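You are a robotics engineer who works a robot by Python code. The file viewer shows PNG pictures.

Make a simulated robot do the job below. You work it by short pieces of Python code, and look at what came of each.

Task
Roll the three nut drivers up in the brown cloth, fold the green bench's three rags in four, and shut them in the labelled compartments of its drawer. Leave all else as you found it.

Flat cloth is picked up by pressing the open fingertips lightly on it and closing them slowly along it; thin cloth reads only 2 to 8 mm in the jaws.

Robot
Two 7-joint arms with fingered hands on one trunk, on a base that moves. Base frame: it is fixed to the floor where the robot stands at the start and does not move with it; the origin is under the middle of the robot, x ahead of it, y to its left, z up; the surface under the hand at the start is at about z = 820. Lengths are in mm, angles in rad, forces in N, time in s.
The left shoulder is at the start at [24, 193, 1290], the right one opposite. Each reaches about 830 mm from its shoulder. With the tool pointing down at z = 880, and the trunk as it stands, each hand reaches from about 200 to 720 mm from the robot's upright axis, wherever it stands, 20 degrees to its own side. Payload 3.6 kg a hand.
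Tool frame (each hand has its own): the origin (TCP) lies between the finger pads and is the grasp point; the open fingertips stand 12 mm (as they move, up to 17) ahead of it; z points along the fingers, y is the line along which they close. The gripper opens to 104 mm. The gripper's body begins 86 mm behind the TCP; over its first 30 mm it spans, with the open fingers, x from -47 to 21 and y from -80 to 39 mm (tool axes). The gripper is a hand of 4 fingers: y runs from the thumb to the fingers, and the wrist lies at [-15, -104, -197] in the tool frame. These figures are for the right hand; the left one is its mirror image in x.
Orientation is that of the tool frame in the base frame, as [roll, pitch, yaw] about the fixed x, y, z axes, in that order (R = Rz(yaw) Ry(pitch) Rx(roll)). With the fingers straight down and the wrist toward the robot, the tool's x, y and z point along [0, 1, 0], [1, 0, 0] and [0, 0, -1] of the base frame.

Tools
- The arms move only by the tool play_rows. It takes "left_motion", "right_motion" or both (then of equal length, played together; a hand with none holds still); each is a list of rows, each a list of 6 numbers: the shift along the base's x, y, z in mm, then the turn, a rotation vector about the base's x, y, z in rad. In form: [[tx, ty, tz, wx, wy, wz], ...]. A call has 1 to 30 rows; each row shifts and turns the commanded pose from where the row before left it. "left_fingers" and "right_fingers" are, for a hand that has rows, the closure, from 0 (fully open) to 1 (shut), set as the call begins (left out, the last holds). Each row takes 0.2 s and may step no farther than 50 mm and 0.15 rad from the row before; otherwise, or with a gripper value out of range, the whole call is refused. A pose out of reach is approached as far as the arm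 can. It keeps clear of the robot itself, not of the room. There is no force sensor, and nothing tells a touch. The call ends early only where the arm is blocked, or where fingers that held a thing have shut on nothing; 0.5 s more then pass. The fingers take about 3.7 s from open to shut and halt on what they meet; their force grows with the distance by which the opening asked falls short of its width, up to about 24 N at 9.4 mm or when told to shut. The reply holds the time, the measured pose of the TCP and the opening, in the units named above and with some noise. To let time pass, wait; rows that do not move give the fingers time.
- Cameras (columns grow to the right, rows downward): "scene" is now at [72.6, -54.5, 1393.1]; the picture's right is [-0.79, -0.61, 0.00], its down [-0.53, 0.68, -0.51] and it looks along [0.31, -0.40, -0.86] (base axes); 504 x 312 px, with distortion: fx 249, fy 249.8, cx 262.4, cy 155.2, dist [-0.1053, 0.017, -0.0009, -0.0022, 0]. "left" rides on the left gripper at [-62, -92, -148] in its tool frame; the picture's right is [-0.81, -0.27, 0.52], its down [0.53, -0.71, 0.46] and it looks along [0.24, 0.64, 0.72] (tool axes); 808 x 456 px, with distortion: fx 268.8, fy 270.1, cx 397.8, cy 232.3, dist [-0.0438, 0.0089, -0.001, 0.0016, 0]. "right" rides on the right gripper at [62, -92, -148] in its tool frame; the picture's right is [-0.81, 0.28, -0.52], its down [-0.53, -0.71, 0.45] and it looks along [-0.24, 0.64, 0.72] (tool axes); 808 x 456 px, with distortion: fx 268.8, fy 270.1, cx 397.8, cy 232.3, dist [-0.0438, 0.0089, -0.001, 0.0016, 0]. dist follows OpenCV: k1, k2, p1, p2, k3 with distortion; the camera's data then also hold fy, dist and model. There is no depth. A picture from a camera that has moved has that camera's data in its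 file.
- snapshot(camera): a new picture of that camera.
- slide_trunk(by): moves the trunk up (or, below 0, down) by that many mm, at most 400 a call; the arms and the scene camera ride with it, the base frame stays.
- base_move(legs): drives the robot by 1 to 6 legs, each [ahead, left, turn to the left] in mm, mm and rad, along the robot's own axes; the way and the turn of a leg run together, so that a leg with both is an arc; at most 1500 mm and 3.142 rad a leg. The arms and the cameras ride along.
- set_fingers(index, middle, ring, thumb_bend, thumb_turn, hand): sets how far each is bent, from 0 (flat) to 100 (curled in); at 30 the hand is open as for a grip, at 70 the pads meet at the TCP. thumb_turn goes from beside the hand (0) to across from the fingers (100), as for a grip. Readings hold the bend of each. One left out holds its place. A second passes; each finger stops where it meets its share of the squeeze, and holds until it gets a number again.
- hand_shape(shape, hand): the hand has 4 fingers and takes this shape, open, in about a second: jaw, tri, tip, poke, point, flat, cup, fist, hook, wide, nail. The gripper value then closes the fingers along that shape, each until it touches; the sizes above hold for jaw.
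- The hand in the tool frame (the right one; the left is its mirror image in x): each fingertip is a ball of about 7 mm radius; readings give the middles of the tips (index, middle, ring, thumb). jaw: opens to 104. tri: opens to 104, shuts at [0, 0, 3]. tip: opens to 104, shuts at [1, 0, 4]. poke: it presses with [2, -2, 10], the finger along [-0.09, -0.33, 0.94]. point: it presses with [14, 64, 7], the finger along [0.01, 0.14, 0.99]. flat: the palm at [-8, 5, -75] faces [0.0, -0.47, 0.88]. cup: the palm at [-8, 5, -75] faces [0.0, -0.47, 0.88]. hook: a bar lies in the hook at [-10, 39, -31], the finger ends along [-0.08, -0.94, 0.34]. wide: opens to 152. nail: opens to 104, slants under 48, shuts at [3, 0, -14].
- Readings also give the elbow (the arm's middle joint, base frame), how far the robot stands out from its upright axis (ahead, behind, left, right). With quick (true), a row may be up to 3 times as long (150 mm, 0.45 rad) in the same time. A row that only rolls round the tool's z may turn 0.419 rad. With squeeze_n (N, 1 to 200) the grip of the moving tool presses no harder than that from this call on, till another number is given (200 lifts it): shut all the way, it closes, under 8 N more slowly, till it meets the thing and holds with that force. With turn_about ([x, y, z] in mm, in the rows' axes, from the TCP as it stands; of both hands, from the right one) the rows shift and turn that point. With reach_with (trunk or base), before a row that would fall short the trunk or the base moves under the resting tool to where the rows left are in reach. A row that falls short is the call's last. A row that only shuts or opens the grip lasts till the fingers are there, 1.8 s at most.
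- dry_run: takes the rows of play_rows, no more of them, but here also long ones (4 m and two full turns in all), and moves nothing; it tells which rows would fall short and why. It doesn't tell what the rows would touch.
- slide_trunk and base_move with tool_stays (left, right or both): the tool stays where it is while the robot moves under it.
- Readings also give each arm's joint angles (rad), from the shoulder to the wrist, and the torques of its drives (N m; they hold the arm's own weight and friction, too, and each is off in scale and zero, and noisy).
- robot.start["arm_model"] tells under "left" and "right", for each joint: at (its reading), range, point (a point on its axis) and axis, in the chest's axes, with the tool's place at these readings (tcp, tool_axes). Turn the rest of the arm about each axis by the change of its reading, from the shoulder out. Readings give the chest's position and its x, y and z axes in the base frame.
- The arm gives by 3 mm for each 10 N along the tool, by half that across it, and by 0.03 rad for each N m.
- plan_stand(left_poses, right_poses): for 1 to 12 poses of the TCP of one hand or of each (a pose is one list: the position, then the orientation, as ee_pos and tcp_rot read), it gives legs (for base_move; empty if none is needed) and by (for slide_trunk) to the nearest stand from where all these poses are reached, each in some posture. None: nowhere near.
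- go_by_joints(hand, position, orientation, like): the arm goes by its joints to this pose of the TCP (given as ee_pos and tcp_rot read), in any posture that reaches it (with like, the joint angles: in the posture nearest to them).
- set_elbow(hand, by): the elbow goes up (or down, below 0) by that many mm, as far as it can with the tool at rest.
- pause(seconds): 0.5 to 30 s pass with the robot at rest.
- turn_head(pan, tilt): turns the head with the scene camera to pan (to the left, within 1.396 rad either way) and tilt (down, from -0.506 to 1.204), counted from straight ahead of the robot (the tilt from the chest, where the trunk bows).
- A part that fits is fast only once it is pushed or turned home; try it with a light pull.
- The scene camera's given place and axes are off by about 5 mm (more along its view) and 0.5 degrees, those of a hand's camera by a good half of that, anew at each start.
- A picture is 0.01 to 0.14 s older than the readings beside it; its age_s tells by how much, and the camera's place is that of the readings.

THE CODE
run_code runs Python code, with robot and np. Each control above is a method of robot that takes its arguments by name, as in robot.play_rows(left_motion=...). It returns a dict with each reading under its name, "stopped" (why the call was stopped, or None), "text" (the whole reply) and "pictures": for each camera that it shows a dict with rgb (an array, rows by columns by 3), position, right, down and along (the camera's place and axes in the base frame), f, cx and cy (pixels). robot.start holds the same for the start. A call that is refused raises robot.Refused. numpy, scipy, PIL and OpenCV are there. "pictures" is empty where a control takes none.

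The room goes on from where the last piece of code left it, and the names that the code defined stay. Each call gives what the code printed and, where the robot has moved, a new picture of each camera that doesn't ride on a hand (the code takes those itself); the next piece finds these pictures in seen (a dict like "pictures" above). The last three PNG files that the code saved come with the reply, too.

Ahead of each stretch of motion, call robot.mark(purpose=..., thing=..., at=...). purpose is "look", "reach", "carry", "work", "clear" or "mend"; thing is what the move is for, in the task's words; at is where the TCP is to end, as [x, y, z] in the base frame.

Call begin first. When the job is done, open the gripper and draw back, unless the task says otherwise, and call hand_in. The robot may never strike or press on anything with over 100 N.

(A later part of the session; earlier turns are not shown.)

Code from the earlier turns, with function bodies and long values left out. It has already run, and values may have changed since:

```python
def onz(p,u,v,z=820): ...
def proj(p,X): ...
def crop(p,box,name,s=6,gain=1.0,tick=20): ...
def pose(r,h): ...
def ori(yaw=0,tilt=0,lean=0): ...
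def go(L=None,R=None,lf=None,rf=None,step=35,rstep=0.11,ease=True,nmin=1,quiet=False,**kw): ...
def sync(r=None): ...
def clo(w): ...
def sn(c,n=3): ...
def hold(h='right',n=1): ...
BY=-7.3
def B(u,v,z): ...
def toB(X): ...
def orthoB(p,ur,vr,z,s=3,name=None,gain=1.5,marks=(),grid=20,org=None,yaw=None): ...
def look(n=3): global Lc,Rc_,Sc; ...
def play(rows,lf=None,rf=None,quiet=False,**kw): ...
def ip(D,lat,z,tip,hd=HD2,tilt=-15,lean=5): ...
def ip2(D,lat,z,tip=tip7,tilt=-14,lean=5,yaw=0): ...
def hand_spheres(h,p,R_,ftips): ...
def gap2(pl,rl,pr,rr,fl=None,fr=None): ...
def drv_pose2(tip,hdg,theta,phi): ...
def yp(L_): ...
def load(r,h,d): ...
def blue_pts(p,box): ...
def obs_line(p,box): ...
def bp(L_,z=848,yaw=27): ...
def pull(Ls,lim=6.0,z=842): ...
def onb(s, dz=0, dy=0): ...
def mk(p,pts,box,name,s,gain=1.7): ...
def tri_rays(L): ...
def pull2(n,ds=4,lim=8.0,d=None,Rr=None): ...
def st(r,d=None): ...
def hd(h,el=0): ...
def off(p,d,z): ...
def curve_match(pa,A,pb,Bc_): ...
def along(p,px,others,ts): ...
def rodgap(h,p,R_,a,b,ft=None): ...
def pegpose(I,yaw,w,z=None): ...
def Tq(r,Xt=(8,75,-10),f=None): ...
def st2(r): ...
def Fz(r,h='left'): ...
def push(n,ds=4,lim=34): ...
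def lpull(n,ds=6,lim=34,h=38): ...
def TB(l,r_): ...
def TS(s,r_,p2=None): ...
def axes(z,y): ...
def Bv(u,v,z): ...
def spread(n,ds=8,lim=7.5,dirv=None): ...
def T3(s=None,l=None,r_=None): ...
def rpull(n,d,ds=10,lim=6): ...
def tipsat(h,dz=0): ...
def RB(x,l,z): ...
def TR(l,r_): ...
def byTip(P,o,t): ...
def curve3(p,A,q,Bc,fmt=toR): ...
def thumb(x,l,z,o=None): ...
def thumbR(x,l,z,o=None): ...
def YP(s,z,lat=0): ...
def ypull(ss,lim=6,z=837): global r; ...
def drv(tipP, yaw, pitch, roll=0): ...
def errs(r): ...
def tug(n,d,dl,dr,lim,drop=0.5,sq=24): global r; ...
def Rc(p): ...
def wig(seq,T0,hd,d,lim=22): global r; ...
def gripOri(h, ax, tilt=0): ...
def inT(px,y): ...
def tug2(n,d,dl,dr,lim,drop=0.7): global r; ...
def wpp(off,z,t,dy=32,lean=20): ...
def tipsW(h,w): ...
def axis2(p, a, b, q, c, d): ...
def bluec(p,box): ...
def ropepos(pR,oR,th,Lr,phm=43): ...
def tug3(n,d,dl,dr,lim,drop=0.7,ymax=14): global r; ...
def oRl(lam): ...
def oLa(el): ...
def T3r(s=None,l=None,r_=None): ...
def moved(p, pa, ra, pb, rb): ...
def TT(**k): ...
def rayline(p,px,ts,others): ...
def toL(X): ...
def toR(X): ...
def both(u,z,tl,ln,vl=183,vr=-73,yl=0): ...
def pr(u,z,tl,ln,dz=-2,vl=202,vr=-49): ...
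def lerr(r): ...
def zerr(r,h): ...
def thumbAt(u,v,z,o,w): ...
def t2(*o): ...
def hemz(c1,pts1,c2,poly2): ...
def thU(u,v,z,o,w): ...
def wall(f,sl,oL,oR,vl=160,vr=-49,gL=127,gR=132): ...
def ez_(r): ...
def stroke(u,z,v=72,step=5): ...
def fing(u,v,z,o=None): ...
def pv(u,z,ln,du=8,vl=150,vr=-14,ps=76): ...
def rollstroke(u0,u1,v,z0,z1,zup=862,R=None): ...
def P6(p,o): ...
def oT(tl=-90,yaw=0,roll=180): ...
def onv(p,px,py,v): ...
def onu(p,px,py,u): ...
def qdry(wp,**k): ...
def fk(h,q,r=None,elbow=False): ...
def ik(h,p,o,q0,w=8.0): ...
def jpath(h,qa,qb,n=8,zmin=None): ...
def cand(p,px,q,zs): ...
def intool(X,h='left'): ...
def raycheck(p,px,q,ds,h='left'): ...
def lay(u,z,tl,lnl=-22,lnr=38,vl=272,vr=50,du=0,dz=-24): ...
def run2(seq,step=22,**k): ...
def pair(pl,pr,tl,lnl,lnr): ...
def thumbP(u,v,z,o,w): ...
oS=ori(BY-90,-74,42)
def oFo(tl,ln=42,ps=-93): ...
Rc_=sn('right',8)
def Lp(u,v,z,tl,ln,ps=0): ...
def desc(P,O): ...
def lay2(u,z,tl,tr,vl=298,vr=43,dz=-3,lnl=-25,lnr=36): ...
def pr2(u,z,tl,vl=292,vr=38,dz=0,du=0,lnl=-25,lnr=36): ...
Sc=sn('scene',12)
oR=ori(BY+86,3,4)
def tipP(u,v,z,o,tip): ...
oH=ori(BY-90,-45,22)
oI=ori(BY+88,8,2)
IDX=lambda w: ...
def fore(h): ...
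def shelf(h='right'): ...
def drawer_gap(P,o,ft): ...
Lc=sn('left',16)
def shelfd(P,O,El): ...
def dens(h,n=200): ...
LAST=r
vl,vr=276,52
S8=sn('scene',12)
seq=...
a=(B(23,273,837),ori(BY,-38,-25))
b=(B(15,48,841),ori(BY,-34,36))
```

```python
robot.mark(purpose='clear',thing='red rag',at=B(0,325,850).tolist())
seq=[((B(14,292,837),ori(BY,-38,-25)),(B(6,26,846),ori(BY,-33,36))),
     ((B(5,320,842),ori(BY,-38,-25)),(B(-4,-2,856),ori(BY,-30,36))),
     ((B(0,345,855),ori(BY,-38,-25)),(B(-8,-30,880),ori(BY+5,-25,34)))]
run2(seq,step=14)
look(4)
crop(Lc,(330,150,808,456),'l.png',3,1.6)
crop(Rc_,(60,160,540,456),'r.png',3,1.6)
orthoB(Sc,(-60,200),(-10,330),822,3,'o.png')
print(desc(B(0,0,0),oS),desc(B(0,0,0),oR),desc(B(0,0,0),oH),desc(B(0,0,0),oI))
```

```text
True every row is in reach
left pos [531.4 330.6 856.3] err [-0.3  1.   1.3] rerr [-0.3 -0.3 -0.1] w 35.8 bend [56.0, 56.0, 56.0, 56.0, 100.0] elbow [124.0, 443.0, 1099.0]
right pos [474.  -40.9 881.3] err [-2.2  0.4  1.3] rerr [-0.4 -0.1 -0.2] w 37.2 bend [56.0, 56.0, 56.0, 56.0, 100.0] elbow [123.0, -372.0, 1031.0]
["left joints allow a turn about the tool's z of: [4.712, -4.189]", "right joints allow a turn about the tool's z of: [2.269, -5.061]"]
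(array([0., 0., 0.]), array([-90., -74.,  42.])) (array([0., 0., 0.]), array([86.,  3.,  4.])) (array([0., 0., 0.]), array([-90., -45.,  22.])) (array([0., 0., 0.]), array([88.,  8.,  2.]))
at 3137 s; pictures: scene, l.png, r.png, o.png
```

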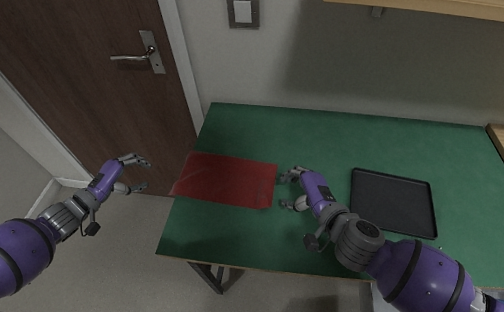

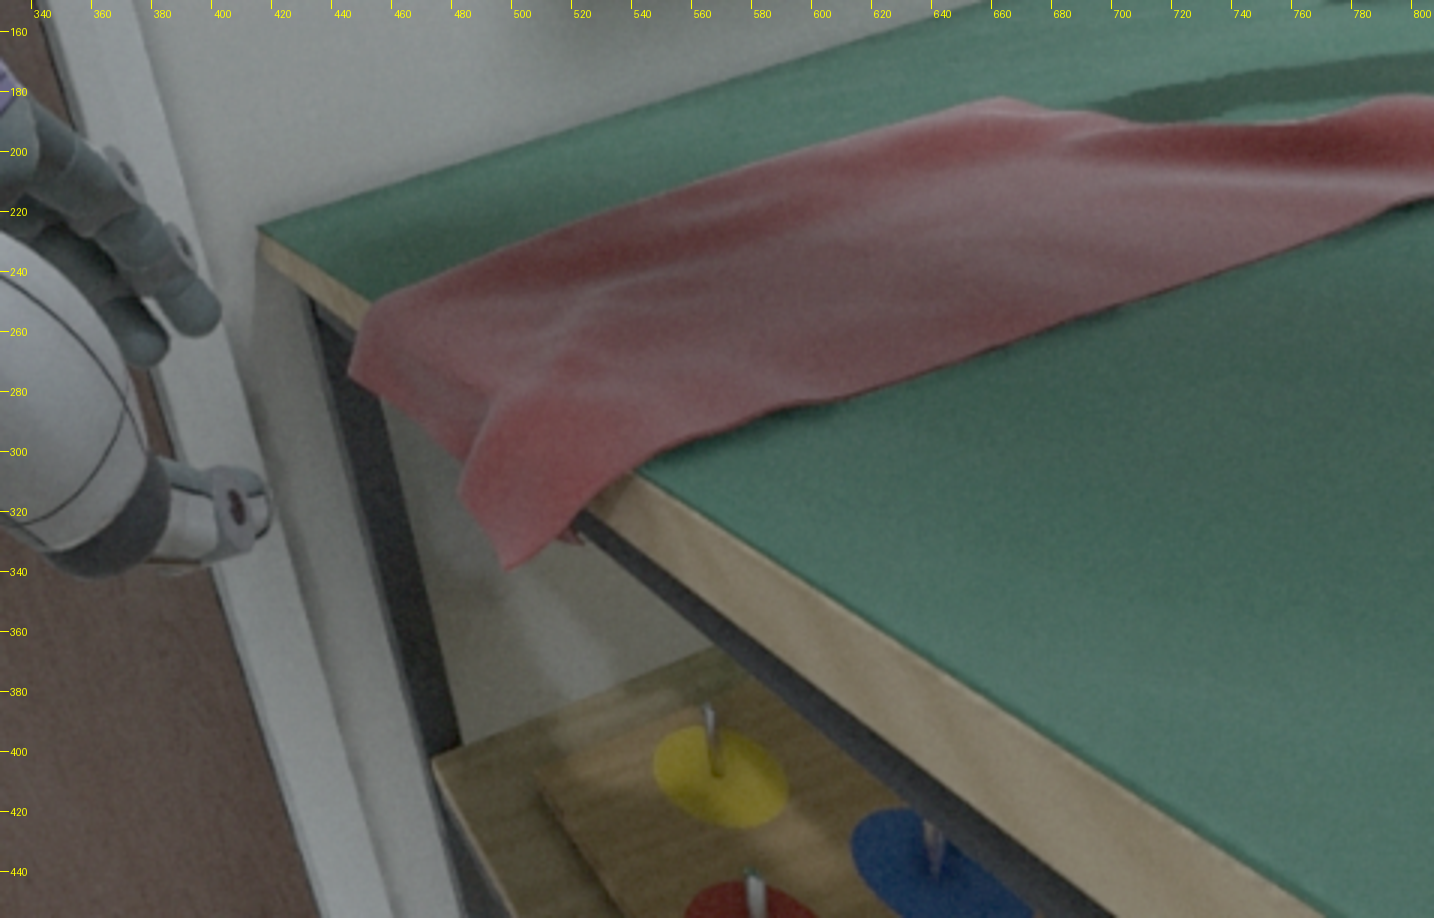

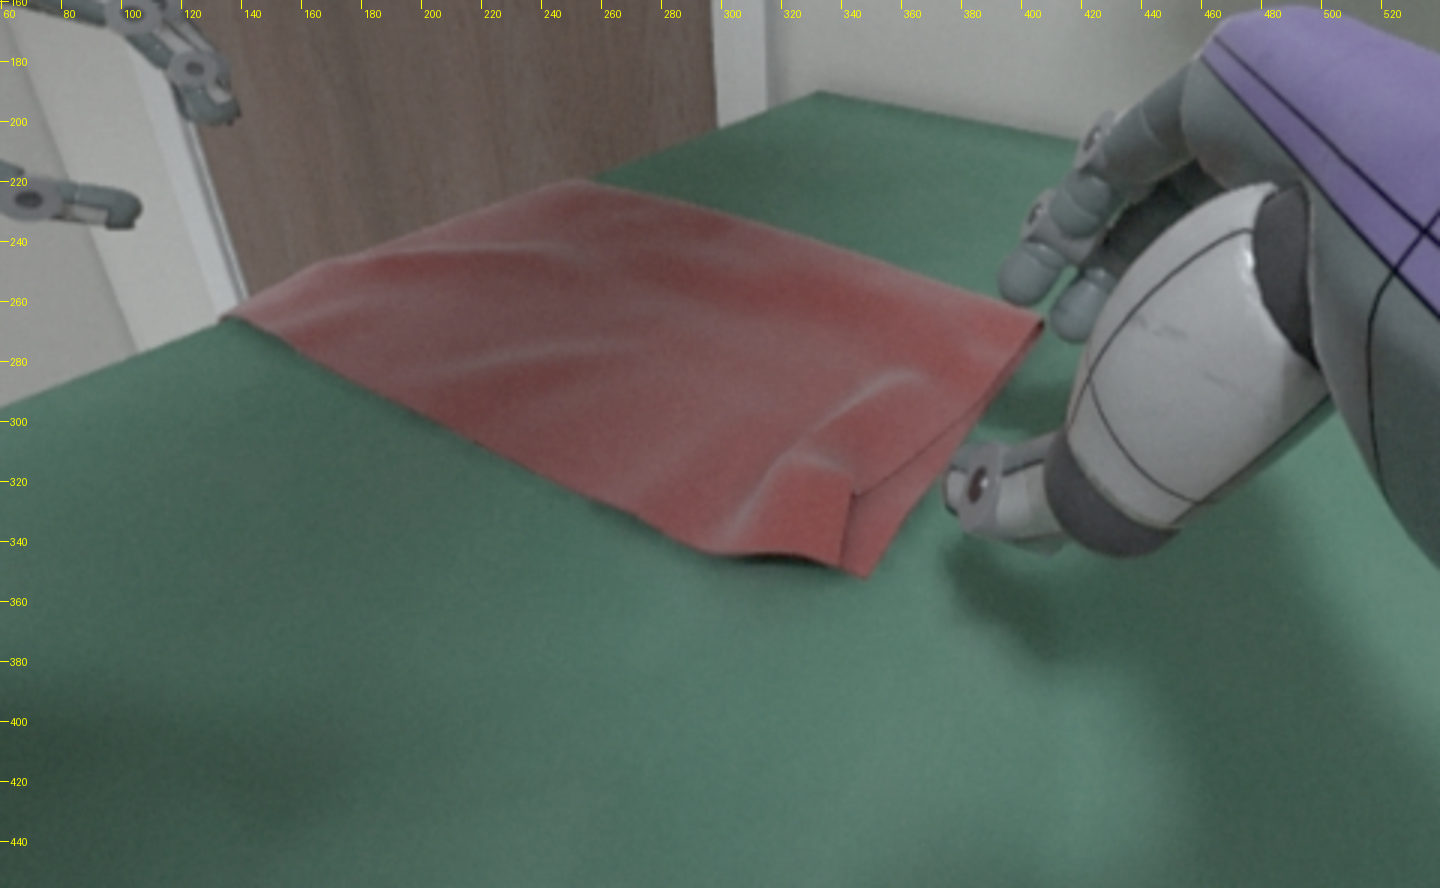

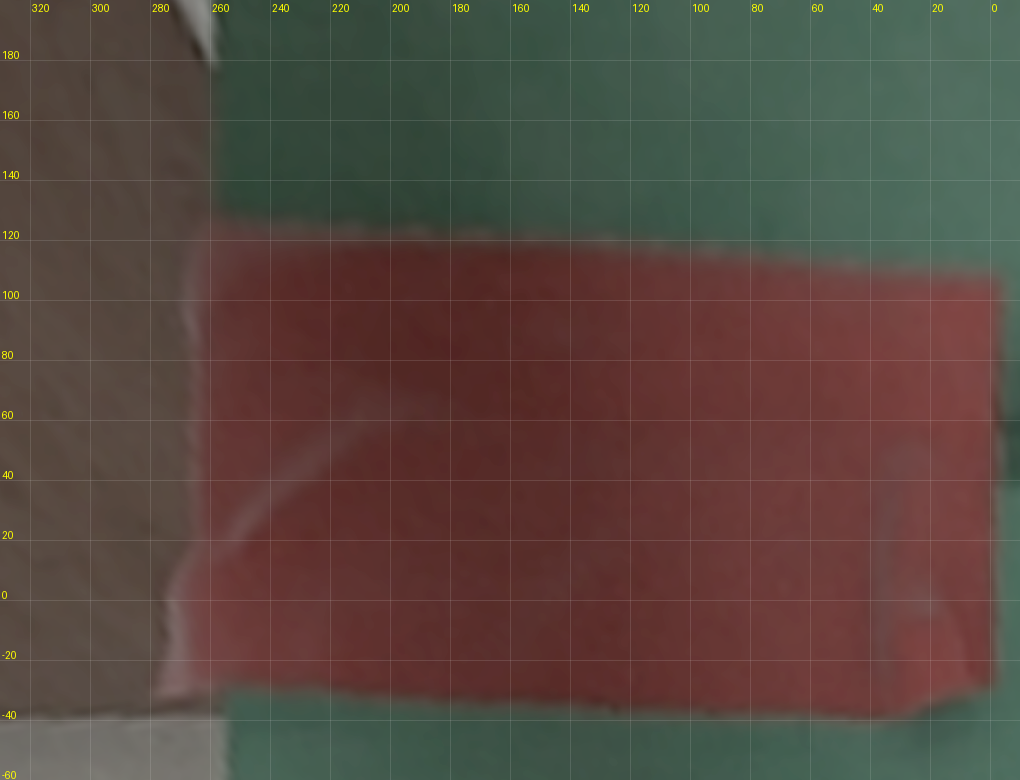

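```python
crop(Lc,(430,230,570,360),'l.png',8,1.7)
for px in [(446,275),(452,252),(484,303),(483,315),(499,339),(524,331),(516,328),(541,305)]:
    print(px,[(v,onv(Lc,*px,v).round()[[0,2]].tolist()) for v in (256,262,270,278)])
print('edge',toB(onz(Lc,541,305,820)).round(),toB(onz(Lc,700,412,820)).round())
for px in [(407,266),(348,352),(339,348),(344,324),(295,343),(133,266),(250,219)]:
    print(px,toB(onz(Rc_,*px,823)).round())
```

```text
(446, 275) [(256, [223.0, 755.0]), (262, [197.0, 765.0]), (270, [163.0, 780.0]), (278, [129.0, 795.0])]
(452, 252) [(256, [157.0, 811.0]), (262, [136.0, 818.0]), (270, [108.0, 828.0]), (278, [79.0, 838.0])]
(484, 303) [(256, [81.0, 771.0]), (262, [64.0, 781.0]), (270, [43.0, 794.0]), (278, [21.0, 807.0])]
(483, 315) [(256, [92.0, 750.0]), (262, [75.0, 761.0]), (270, [52.0, 776.0]), (278, [29.0, 791.0])]
(499, 339) [(256, [60.0, 738.0]), (262, [45.0, 750.0]), (270, [25.0, 766.0]), (278, [5.0, 782.0])]
(524, 331) [(256, [5.0, 781.0]), (262, [-7.0, 790.0]), (270, [-22.0, 802.0]), (278, [-37.0, 815.0])]
(516, 328) [(256, [18.0, 776.0]), (262, [5.0, 786.0]), (270, [-11.0, 798.0]), (278, [-28.0, 811.0])]
(541, 305) [(256, [-24.0, 819.0]), (262, [-34.0, 826.0]), (270, [-47.0, 835.0]), (278, [-60.0, 844.0])]
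edge [-26. 257. 820.] [-114.  259.  820.]
(407, 266) [110.  -2. 823.]
(348, 352) [-31.  -2. 823.]
(339, 348) [-31.   6. 823.]
(344, 324) [ -7.  15. 823.]
(295, 343) [-41.  37. 823.]
(133, 266) [-34. 249. 823.]
(250, 219) [122. 256. 823.]
at 3137 s; pictures: l.png
```

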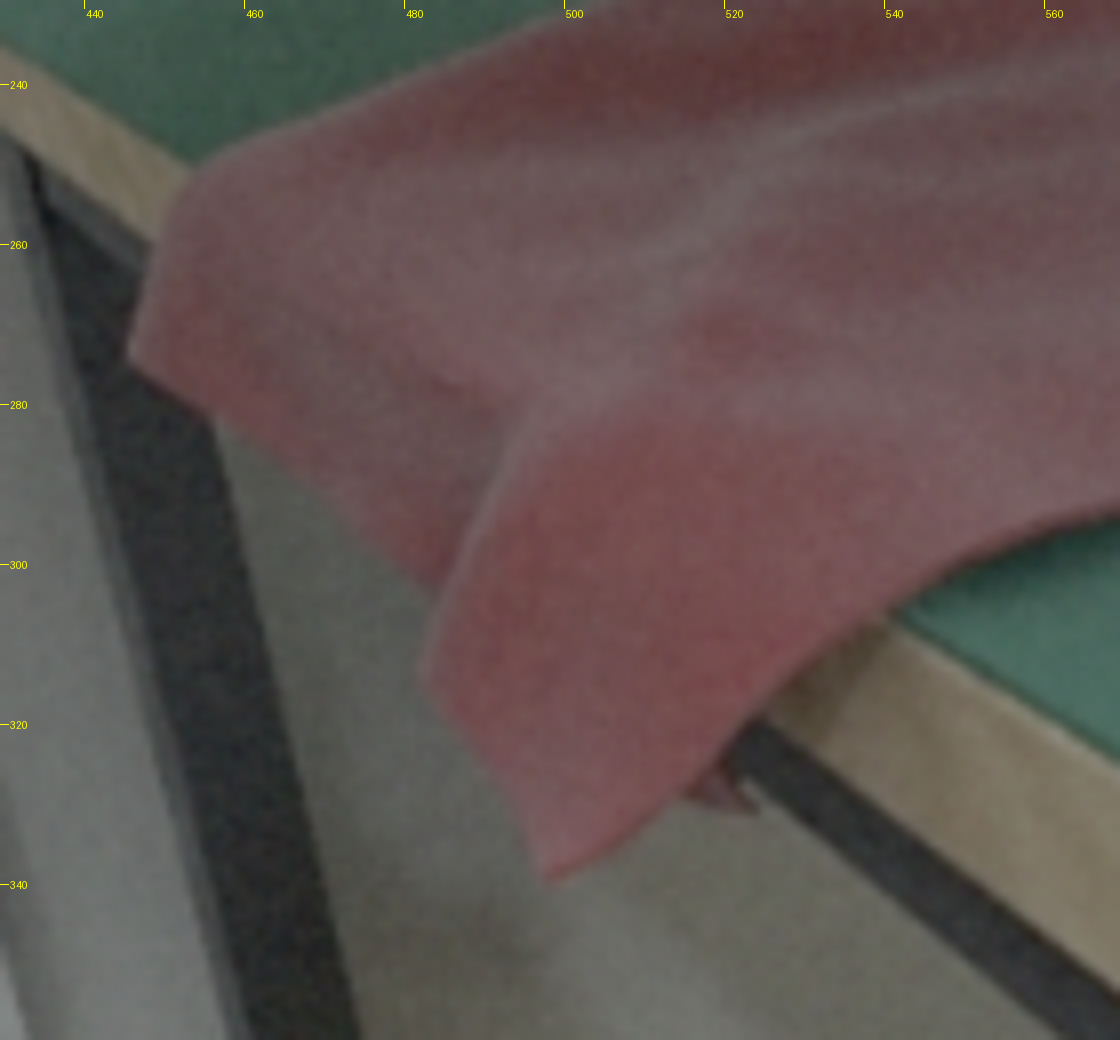

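```python
Lw=[(B(25,350,862),ori(BY-30,-46,-5)),(B(55,340,865),ori(BY-60,-52,18))]
Rw=[(B(5,-95,915),ori(BY+45,-12,20)),(B(25,-160,918),oR)]
ok,t=qdry({'left':Lw,'right':Rw},step=30); print(ok,t)
if ok:
    robot.mark(purpose='reach',thing='red rag',at=thumbP(98,256,765,oS,70).tolist())
    go(L=Lw,R=Rw,lf=clo(70),rf=clo(44),step=30)
    print(fore('left'),fore('right'),shelf('right').min(),LAST['left_joint angles'])
```

```text
False left hand would fall short: row 14, 15 (row 14: the arm is stretched; short by 5.0 mm and 0.052 rad; the last pose is in reach with the trunk moved by -100.0 mm; with reach_with the robot looks for a
at 3137 s; pictures: scene
```

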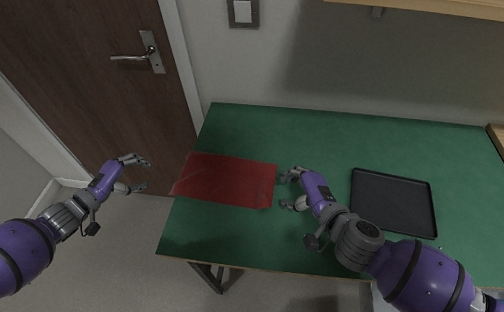

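```python
Lw=[(B(12,347,862),ori(BY-15,-42,-14)),(B(28,345,866),ori(BY-34,-46,0))]
ok,t=qdry({'left':Lw,'right':Rw},step=30); print(ok,t)
if ok:
    robot.mark(purpose='reach',thing='red rag',at=thumbP(98,256,765,oS,70).tolist())
    go(L=Lw,R=Rw,lf=clo(70),rf=clo(44),step=30)
    print(fore('left'),fore('right'),shelf('right').min(),LAST['left_joint angles'])
    r=robot.slide_trunk(by=-140,tool_stays='both'); LAST=r; sync(r); print(r['stopped'])
    print(desc(*pose(r,'left')),desc(*pose(r,'right')),fore('left'),fore('right'),shelf('right').min(),toB(np.array(r['left_elbow'])).round(),toB(np.array(r['right_elbow'])).round())
```

```text
True every row is in reach
left pos [559.4 326.8 866.6] err [-0.1  0.8  0.6] rerr [-0.1 -0.   0. ] w 69.7 bend [43.0, 43.0, 43.0, 44.0, 99.0] elbow [178.0, 424.0, 1095.0]
right pos [ 490.6 -174.7  919.2] err [-1.8 -0.2  1.2] rerr [ 0.  -0.3  0. ] w 43.7 bend [53.0, 53.0, 53.0, 55.0, 100.0] elbow [327.0, -384.0, 1324.0]
["left joints allow a turn about the tool's z of: [0.698, -4.712]", "right joints allow a turn about the tool's z of: [0.175, -5.585]"]
247 300 99.0 [0.618, 0.895, -0.78, 0.944, -0.059, 0.904, 0.922]
None
(array([ 28., 346., 868.]), array([-34., -46.,  -0.])) (array([  23., -160.,  920.]), array([86.,  3.,  3.])) 248 301 134.0 [-398.  464. 1063.] [-140. -444. 1245.]
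at 3143 s; pictures: scene
```

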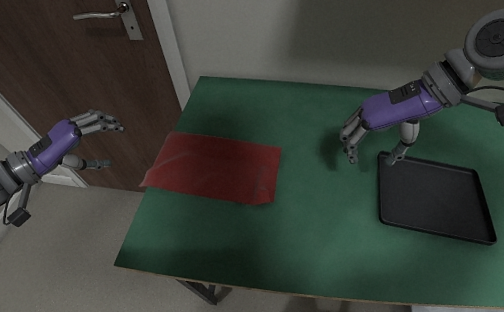

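```python
W=70
Lw=[(B(55,345,845),ori(BY-62,-60,22)),(thumbP(88,305,766,oS,W),oS)]
ok,t=qdry({'left':Lw+[(thumbP(92,257,766,oS,W),oS)]},step=28); print(ok,t)
if ok:
    robot.mark(purpose='reach',thing='red rag',at=thumbP(92,257,766,oS,W).tolist())
    go(L=Lw,step=28)
    print(fore('left'),LAST['left_joint angles'],LAST['left_fingertips'])
    look(4)
    crop(Lc,(330,150,808,456),'l.png',3,1.6)
    p,o=pose(LAST,'left'); print([toB(p+o.apply(f)).round().tolist() for f in LAST['left_fingertips']])
```

```text
True every row is in reach
left pos [608.9 269.2 808.2] err [-1.8 -0.3  0.7] rerr [ 0.1  0.3 -0.2] w 70.0 bend [43.0, 43.0, 43.0, 44.0, 99.0] elbow [331.0, 332.0, 936.0]
["left joints allow a turn about the tool's z of: [0.0, 0.0]"]
125 [1.253, 0.517, -0.705, 0.173, -0.14, 1.829, 0.771] [[-6.1, 42.0, 3.6], [11.2, 42.5, 5.1], [27.2, 42.2, 0.1], [-0.5, -43.1, 2.8]]
[[82.0, 277.0, 847.0], [96.0, 287.0, 850.0], [105.0, 301.0, 854.0], [86.0, 305.0, 766.0]]
at 3145 s; pictures: scene, l.png
```

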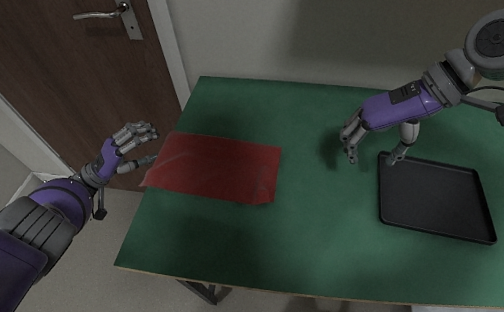

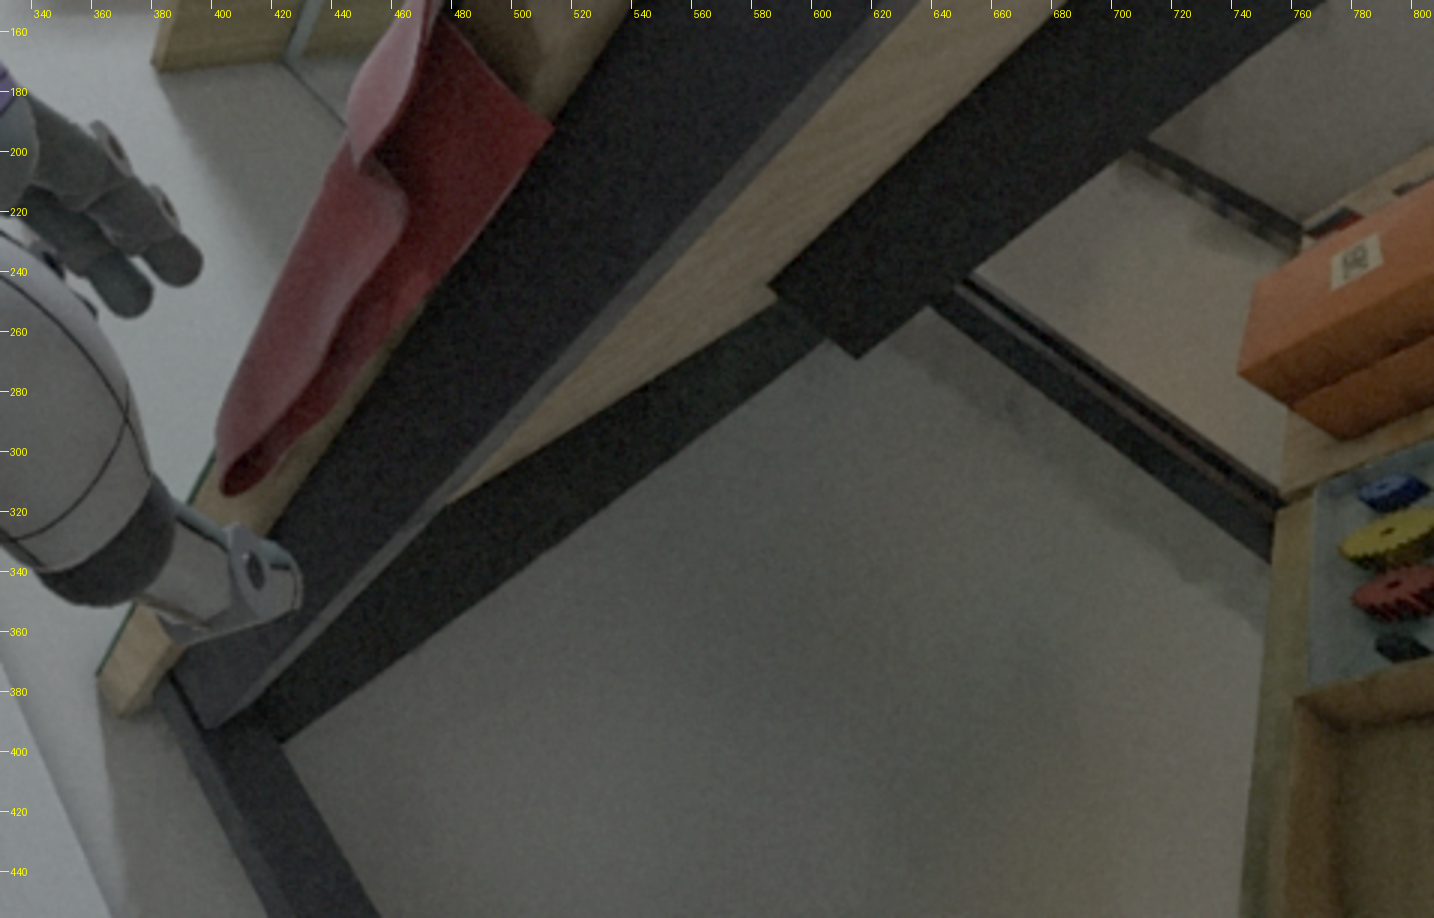

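```python
for px in [(407,314),(425,298),(448,272),(472,245),(514,192)]:
    print('inner',px,[(v,onv(Lc,*px,v).round()[[0,2]].tolist()) for v in (258,262,266,270,276)])
for px in [(403,305),(420,285),(435,270),(465,222),(449,203)]:
    print('outer',px,[(v,onv(Lc,*px,v).round()[[0,2]].tolist()) for v in (266,272,278,284,290)])
for X in [(0,256,820),(60,256,820),(120,256,820),(0,256,791),(60,256,791),(120,256,791)]: print(X,proj(Lc,B(*X)).round())
print(toB(np.array(Lc['position'])).round())
```

```text
inner (407, 314) [(258, [154.0, 808.0]), (262, [147.0, 805.0]), (266, [141.0, 803.0]), (270, [134.0, 801.0]), (276, [123.0, 798.0])]
inner (425, 298) [(258, [115.0, 801.0]), (262, [110.0, 799.0]), (266, [104.0, 797.0]), (270, [98.0, 795.0]), (276, [90.0, 792.0])]
inner (448, 272) [(258, [73.0, 796.0]), (262, [69.0, 794.0]), (266, [65.0, 792.0]), (270, [60.0, 790.0]), (276, [54.0, 788.0])]
inner (472, 245) [(258, [41.0, 792.0]), (262, [37.0, 790.0]), (266, [34.0, 789.0]), (270, [31.0, 787.0]), (276, [26.0, 784.0])]
inner (514, 192) [(258, [-4.0, 789.0]), (262, [-6.0, 788.0]), (266, [-7.0, 786.0]), (270, [-9.0, 784.0]), (276, [-12.0, 782.0])]
outer (403, 305) [(266, [138.0, 811.0]), (272, [128.0, 807.0]), (278, [118.0, 804.0]), (284, [107.0, 800.0]), (290, [97.0, 796.0])]
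outer (420, 285) [(266, [99.0, 806.0]), (272, [91.0, 803.0]), (278, [83.0, 799.0]), (284, [75.0, 796.0]), (290, [66.0, 792.0])]
outer (435, 270) [(266, [74.0, 801.0]), (272, [67.0, 798.0]), (278, [60.0, 795.0]), (284, [53.0, 792.0]), (290, [46.0, 788.0])]
outer (465, 222) [(266, [26.0, 800.0]), (272, [21.0, 797.0]), (278, [17.0, 794.0]), (284, [12.0, 791.0]), (290, [8.0, 788.0])]
outer (449, 203) [(266, [25.0, 817.0]), (272, [20.0, 813.0]), (278, [16.0, 809.0]), (284, [11.0, 804.0]), (290, [7.0, 800.0])]
(0, 256, 820) [474. 164.]
(60, 256, 820) [437. 235.]
(120, 256, 820) [412. 282.]
(0, 256, 791) [510. 195.]
(60, 256, 791) [462. 265.]
(120, 256, 791) [432. 309.]
[-65. 386. 736.]
at 3145 s; pictures: none, as the robot has not moved
```

```python
Lw=[(thumbP(*p,oS,W),oS) for p in [(103,262,767),(105,257,778),(103,264,788),(96,267,799)]]
ok,t=qdry({'left':Lw},step=10); print(ok,t)
if ok:
    robot.mark(purpose='reach',thing='red rag',at=Lw[-1][0].tolist())
    go(L=Lw,step=10)
    look(4)
    crop(Lc,(330,100,640,400),'l.png',4,1.6)
    p,o=pose(LAST,'left'); print([toB(p+o.apply(f)).round().tolist() for f in LAST['left_fingertips']],fore('left'))
```

```text
True every row is in reach
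left pos [612.4 230.2 840.5] err [-1.4 -0.6  0. ] rerr [ 0.3  0.3 -0. ] w 70.3 bend [43.0, 43.0, 43.0, 43.0, 99.0] elbow [262.0, 380.0, 918.0]
["left joints allow a turn about the tool's z of: [6.283, -4.538]"]
[[91.0, 238.0, 879.0], [105.0, 248.0, 882.0], [113.0, 262.0, 886.0], [96.0, 268.0, 798.0]] 141
at 3148 s; pictures: scene, l.png
```

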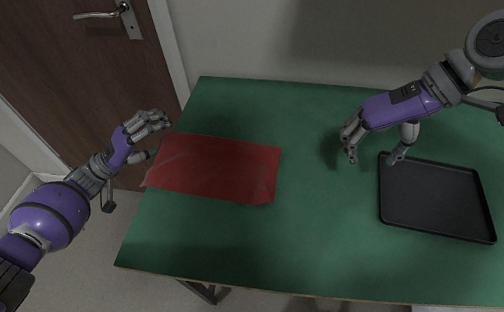

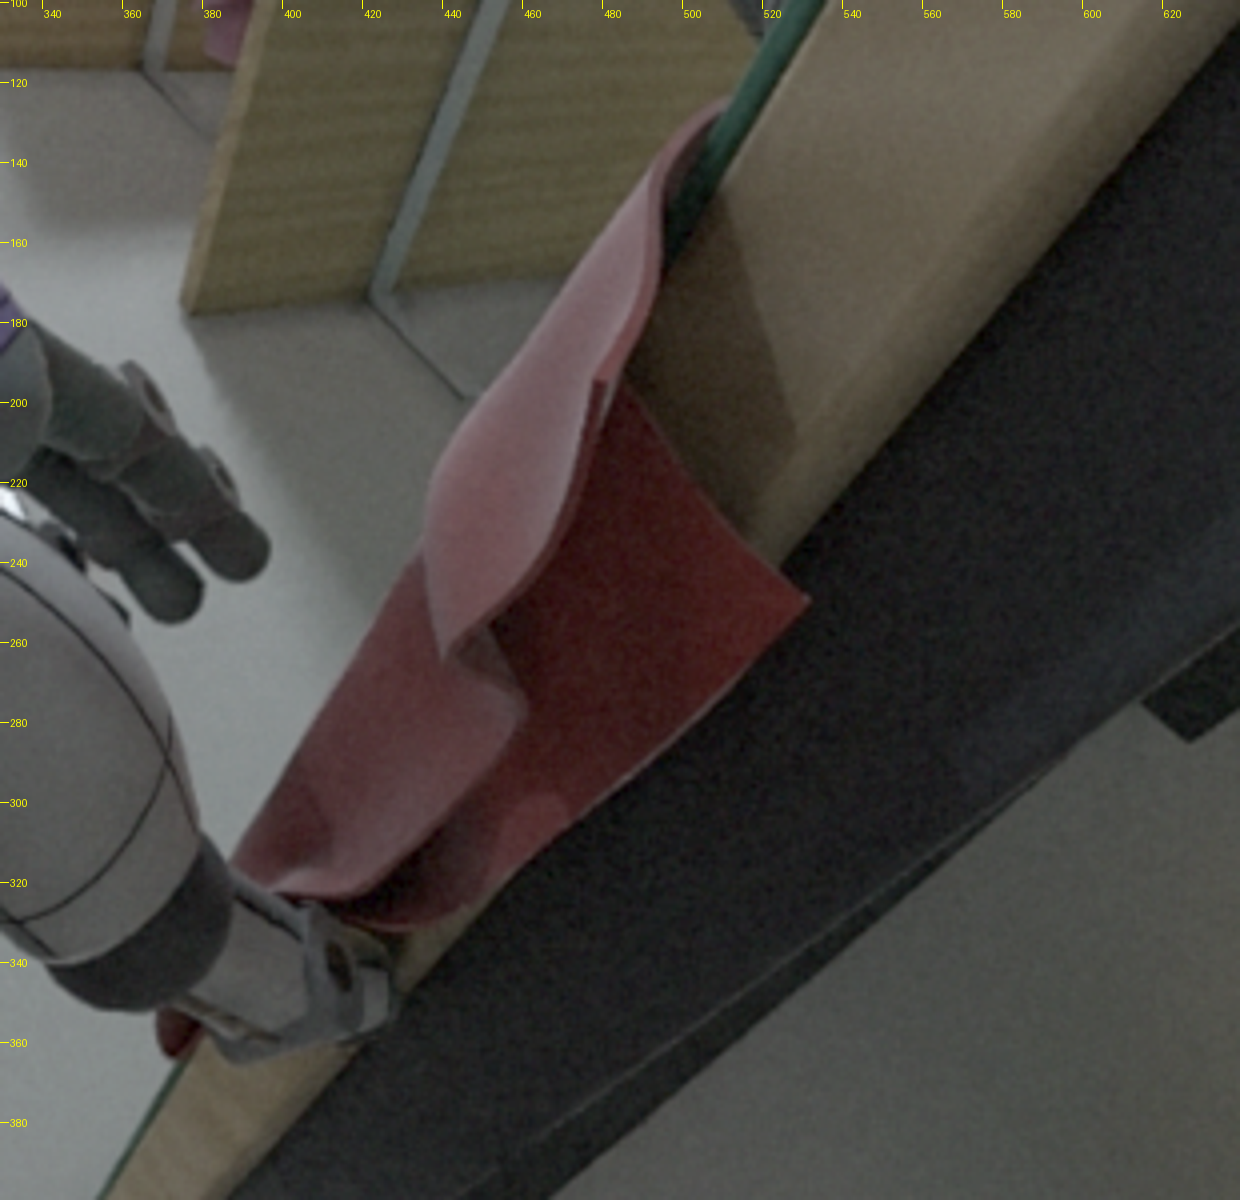

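```python
Lw=[(thumbP(*p,oS,W),oS) for p in [(78,268,808),(50,272,815)]]
ok,t=qdry({'left':Lw},step=10); print(ok,t)
if ok:
    robot.mark(purpose='reach',thing='red rag',at=Lw[-1][0].tolist())
    go(L=Lw,step=10)
    look(4)
    crop(Lc,(330,100,640,400),'l.png',4,1.6)
    crop(Sc,(110,110,300,220),'s.png',6,1.6)
    p,o=pose(LAST,'left'); print([toB(p+o.apply(f)).round().tolist() for f in LAST['left_fingertips']],fore('left'))
```

```text
True every row is in reach
left pos [567.6 240.8 856.3] err [-1.2 -0.8 -0.2] rerr [ 0.3  0.3 -0. ] w 71.4 bend [43.0, 43.0, 43.0, 42.0, 99.0] elbow [210.0, 415.0, 925.0]
["left joints allow a turn about the tool's z of: [6.283, -4.363]"]
[[45.0, 243.0, 895.0], [59.0, 253.0, 898.0], [67.0, 267.0, 902.0], [49.0, 272.0, 814.0]] 166
at 3149 s; pictures: scene, l.png, s.png
```

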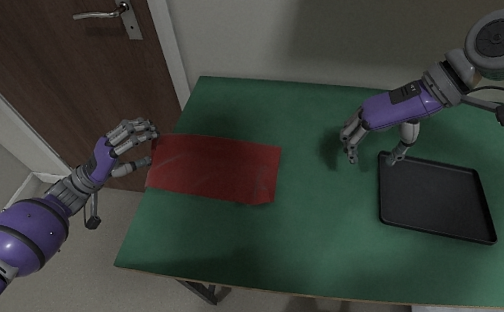

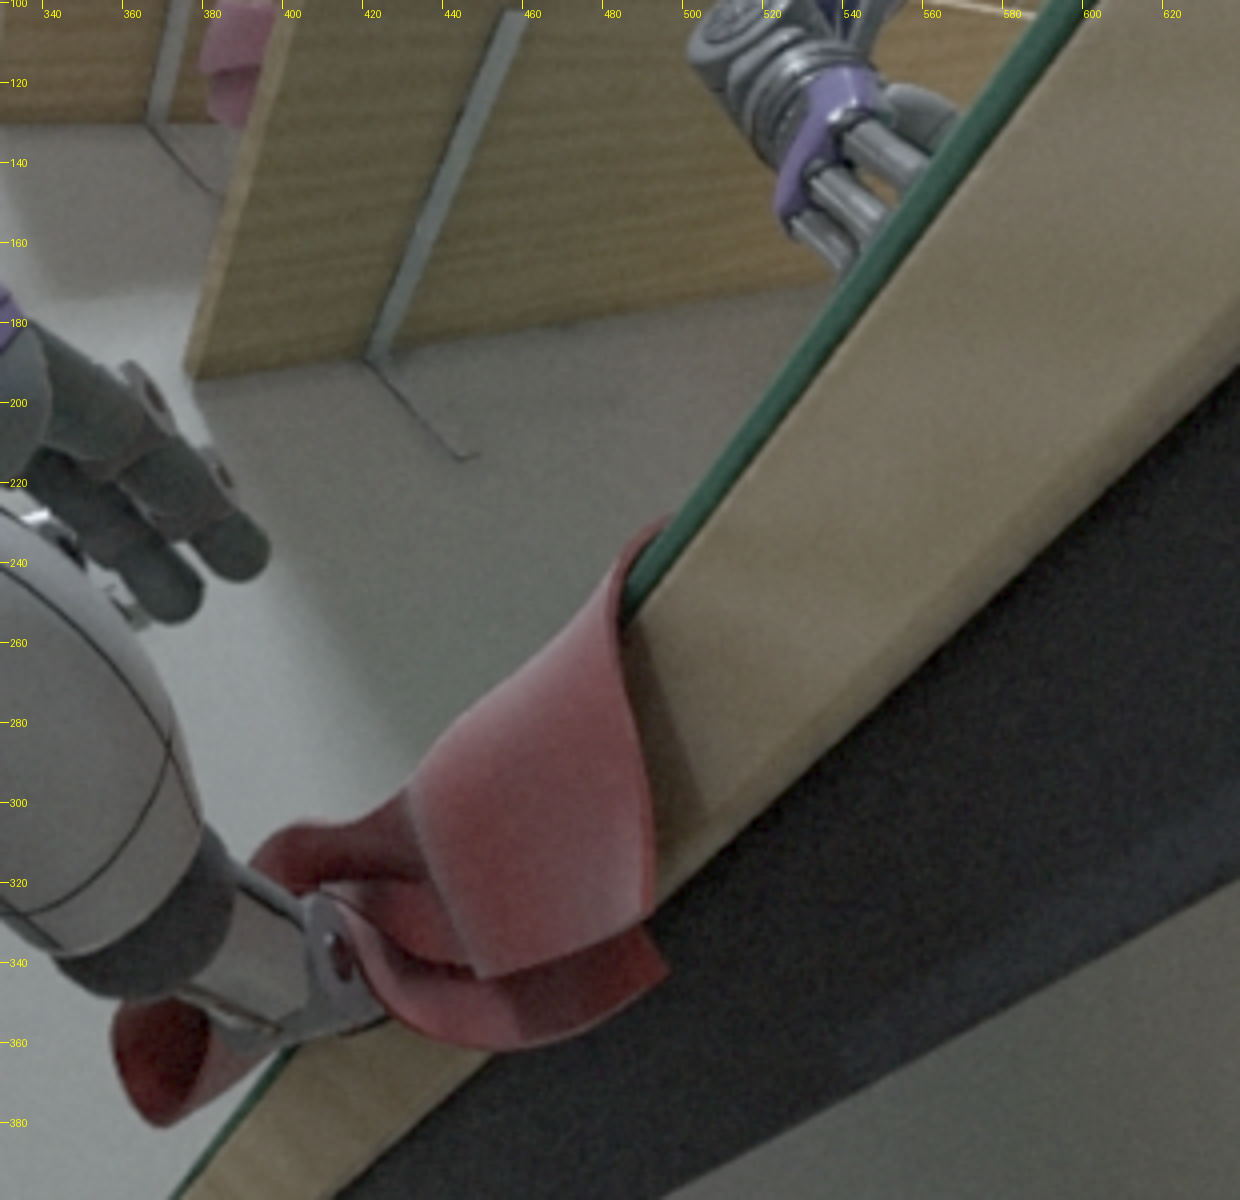

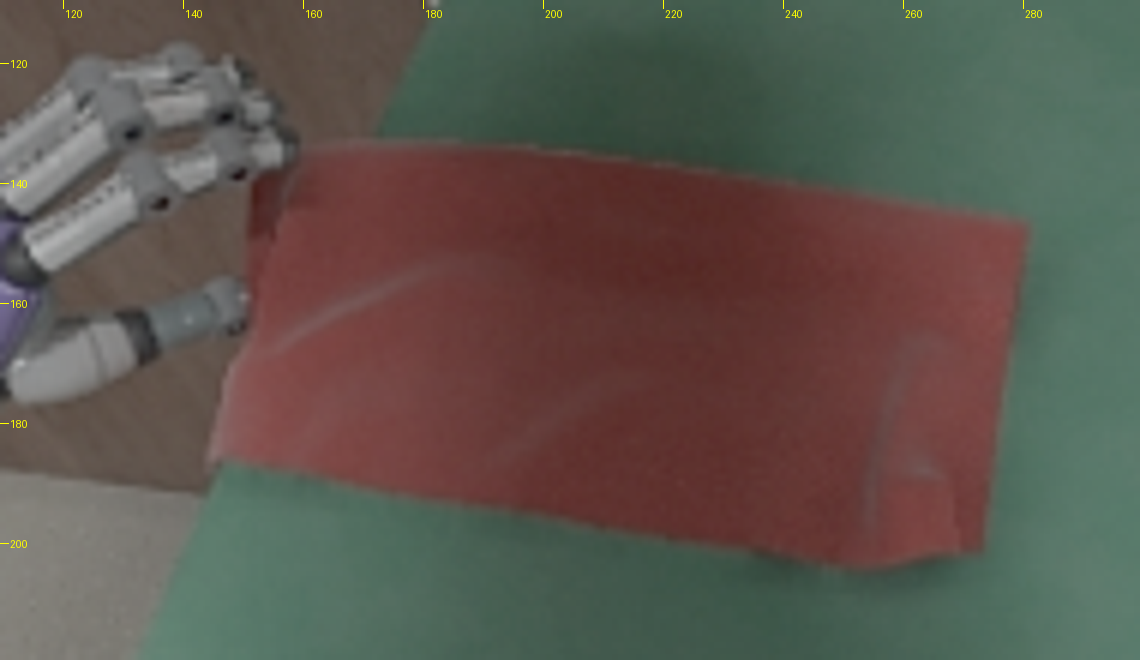

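```python
print(toB(onz(Sc,151,160,826)).round(),toB(onz(Sc,151,145,826)).round())
Lw=[(thumbP(*p,oS,W),oS) for p in [(52,267,824),(55,261,831)]]
ok,t=qdry({'left':Lw},step=8); print(ok,t)
if ok:
    robot.mark(purpose='reach',thing='red rag',at=Lw[-1][0].tolist())
    go(L=Lw,step=8)
    look(4)
    crop(Lc,(330,200,560,420),'l.png',5,1.6)
    crop(Sc,(110,110,300,220),'s.png',6,1.6)
    p,o=pose(LAST,'left'); print([toB(p+o.apply(f)).round().tolist() for f in LAST['left_fingertips']],fore('left'))
    print(proj(Sc,p+o.apply(LAST['left_fingertips'][3])).round())
```

```text
[ 31. 270. 826.] [ 71. 288. 826.]
True every row is in reach
left pos [570.5 232.2 872.3] err [-1.9  2.1 -0.2] rerr [ 0.7  0.5 -0. ] w 72.2 bend [43.0, 43.0, 43.0, 42.0, 99.0] elbow [206.0, 421.0, 930.0]
["left joints allow a turn about the tool's z of: [6.283, -4.189]"]
[[49.0, 235.0, 911.0], [63.0, 245.0, 914.0], [72.0, 259.0, 918.0], [52.0, 266.0, 826.0]] 167
[157. 153.]
at 3150 s; pictures: scene, l.png, s.png
```

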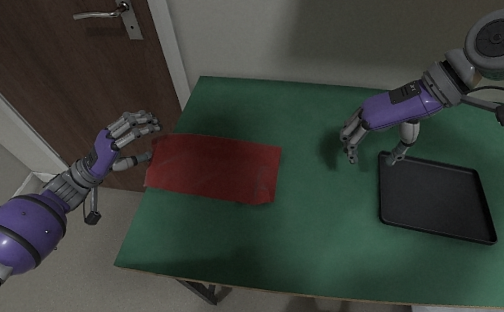

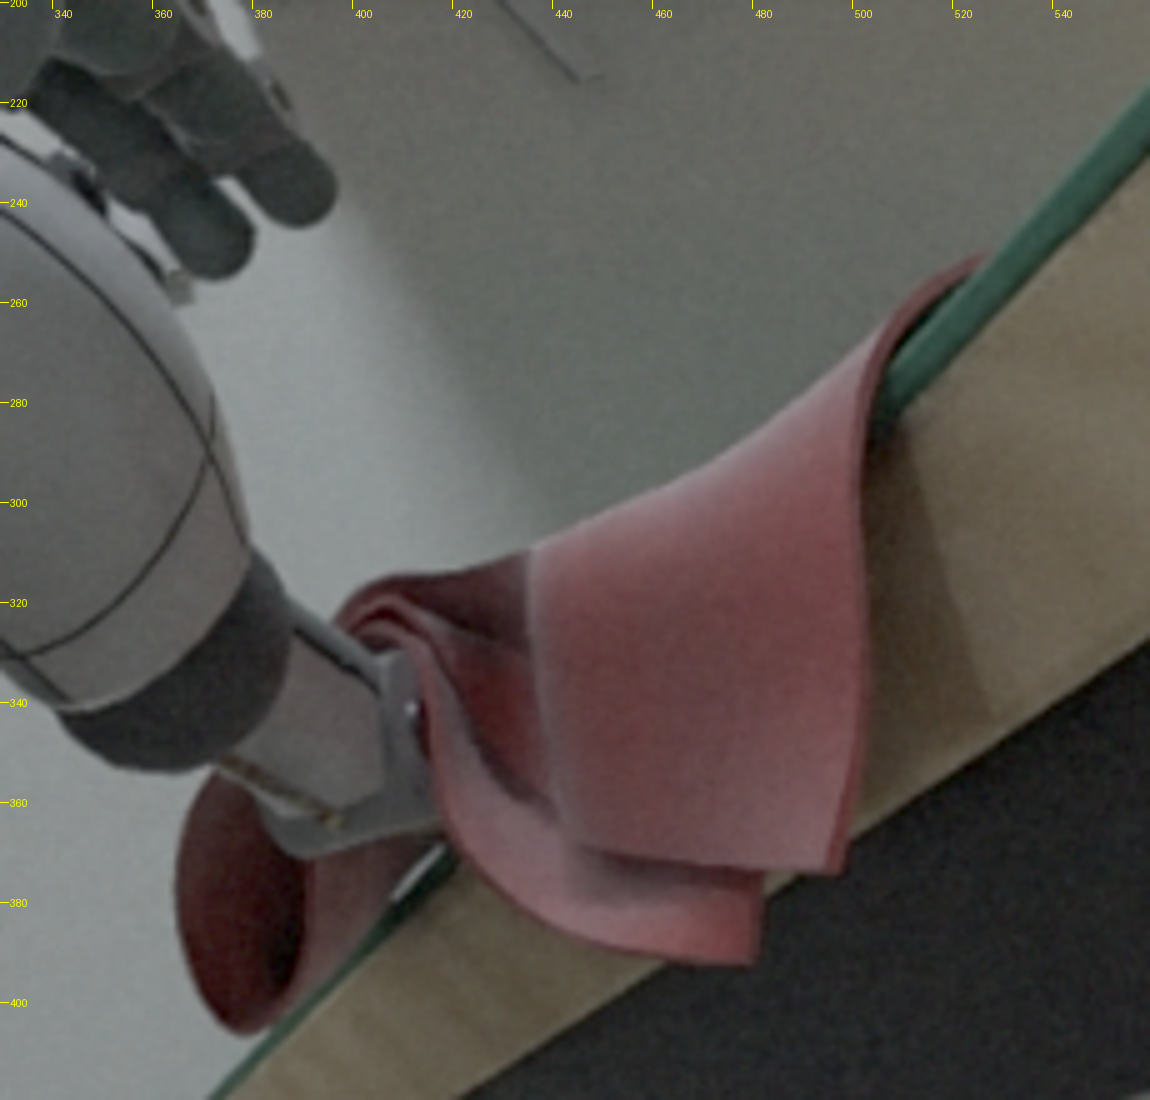

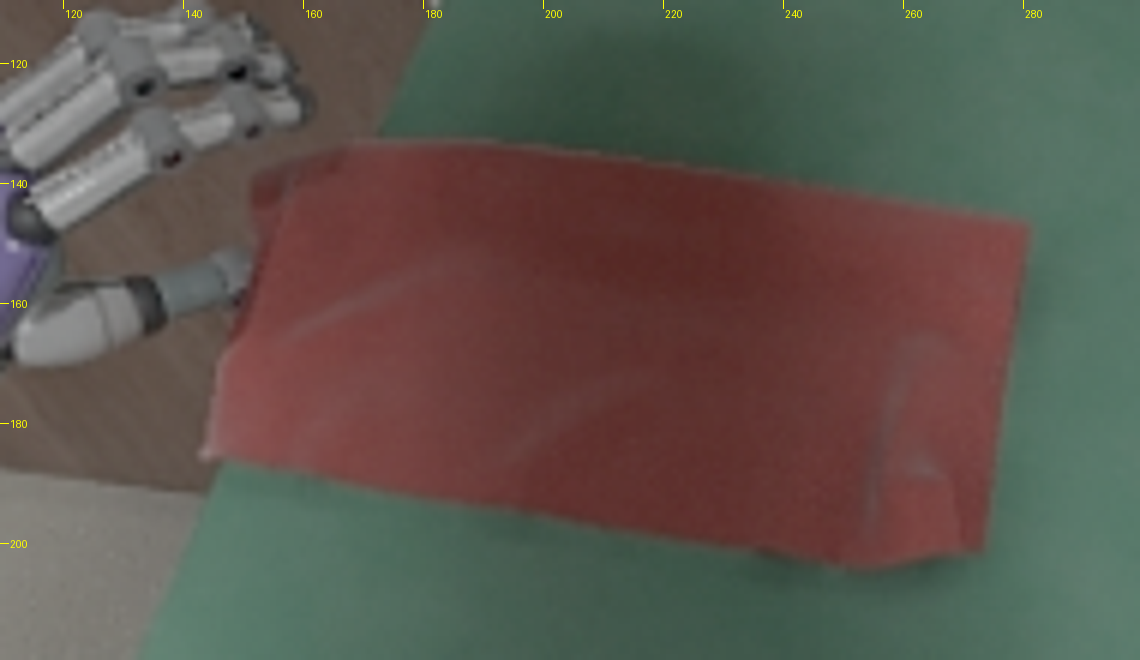

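```python
robot.mark(purpose='reach',thing='red rag',at=thumbP(55,261,835,oS,0).tolist())
go(L=[(thumbP(55,261,835,oS,0),oS)],lf=1,nmin=16,ease=False,squeeze_n=20)
look(4)
crop(Lc,(330,200,560,420),'l.png',5,1.6)
crop(Sc,(110,110,300,220),'s.png',6,1.6)
p,o=pose(LAST,'left'); print([toB(p+o.apply(f)).round().tolist() for f in LAST['left_fingertips']],fore('left'))
```

```text
left pos [571.8 239.  842.1] err [-1.8 -0.6 -0.7] rerr [ 0.3  0.3 -0.2] w 0.0 bend [68.0, 71.0, 72.0, 70.0, 100.0] elbow [219.0, 405.0, 919.0]
["left joints allow a turn about the tool's z of: [6.283, -4.363]"]
[[50.0, 252.0, 844.0], [64.0, 263.0, 845.0], [71.0, 278.0, 847.0], [55.0, 260.0, 833.0]] 158
at 3155 s; pictures: scene, l.png, s.png
```

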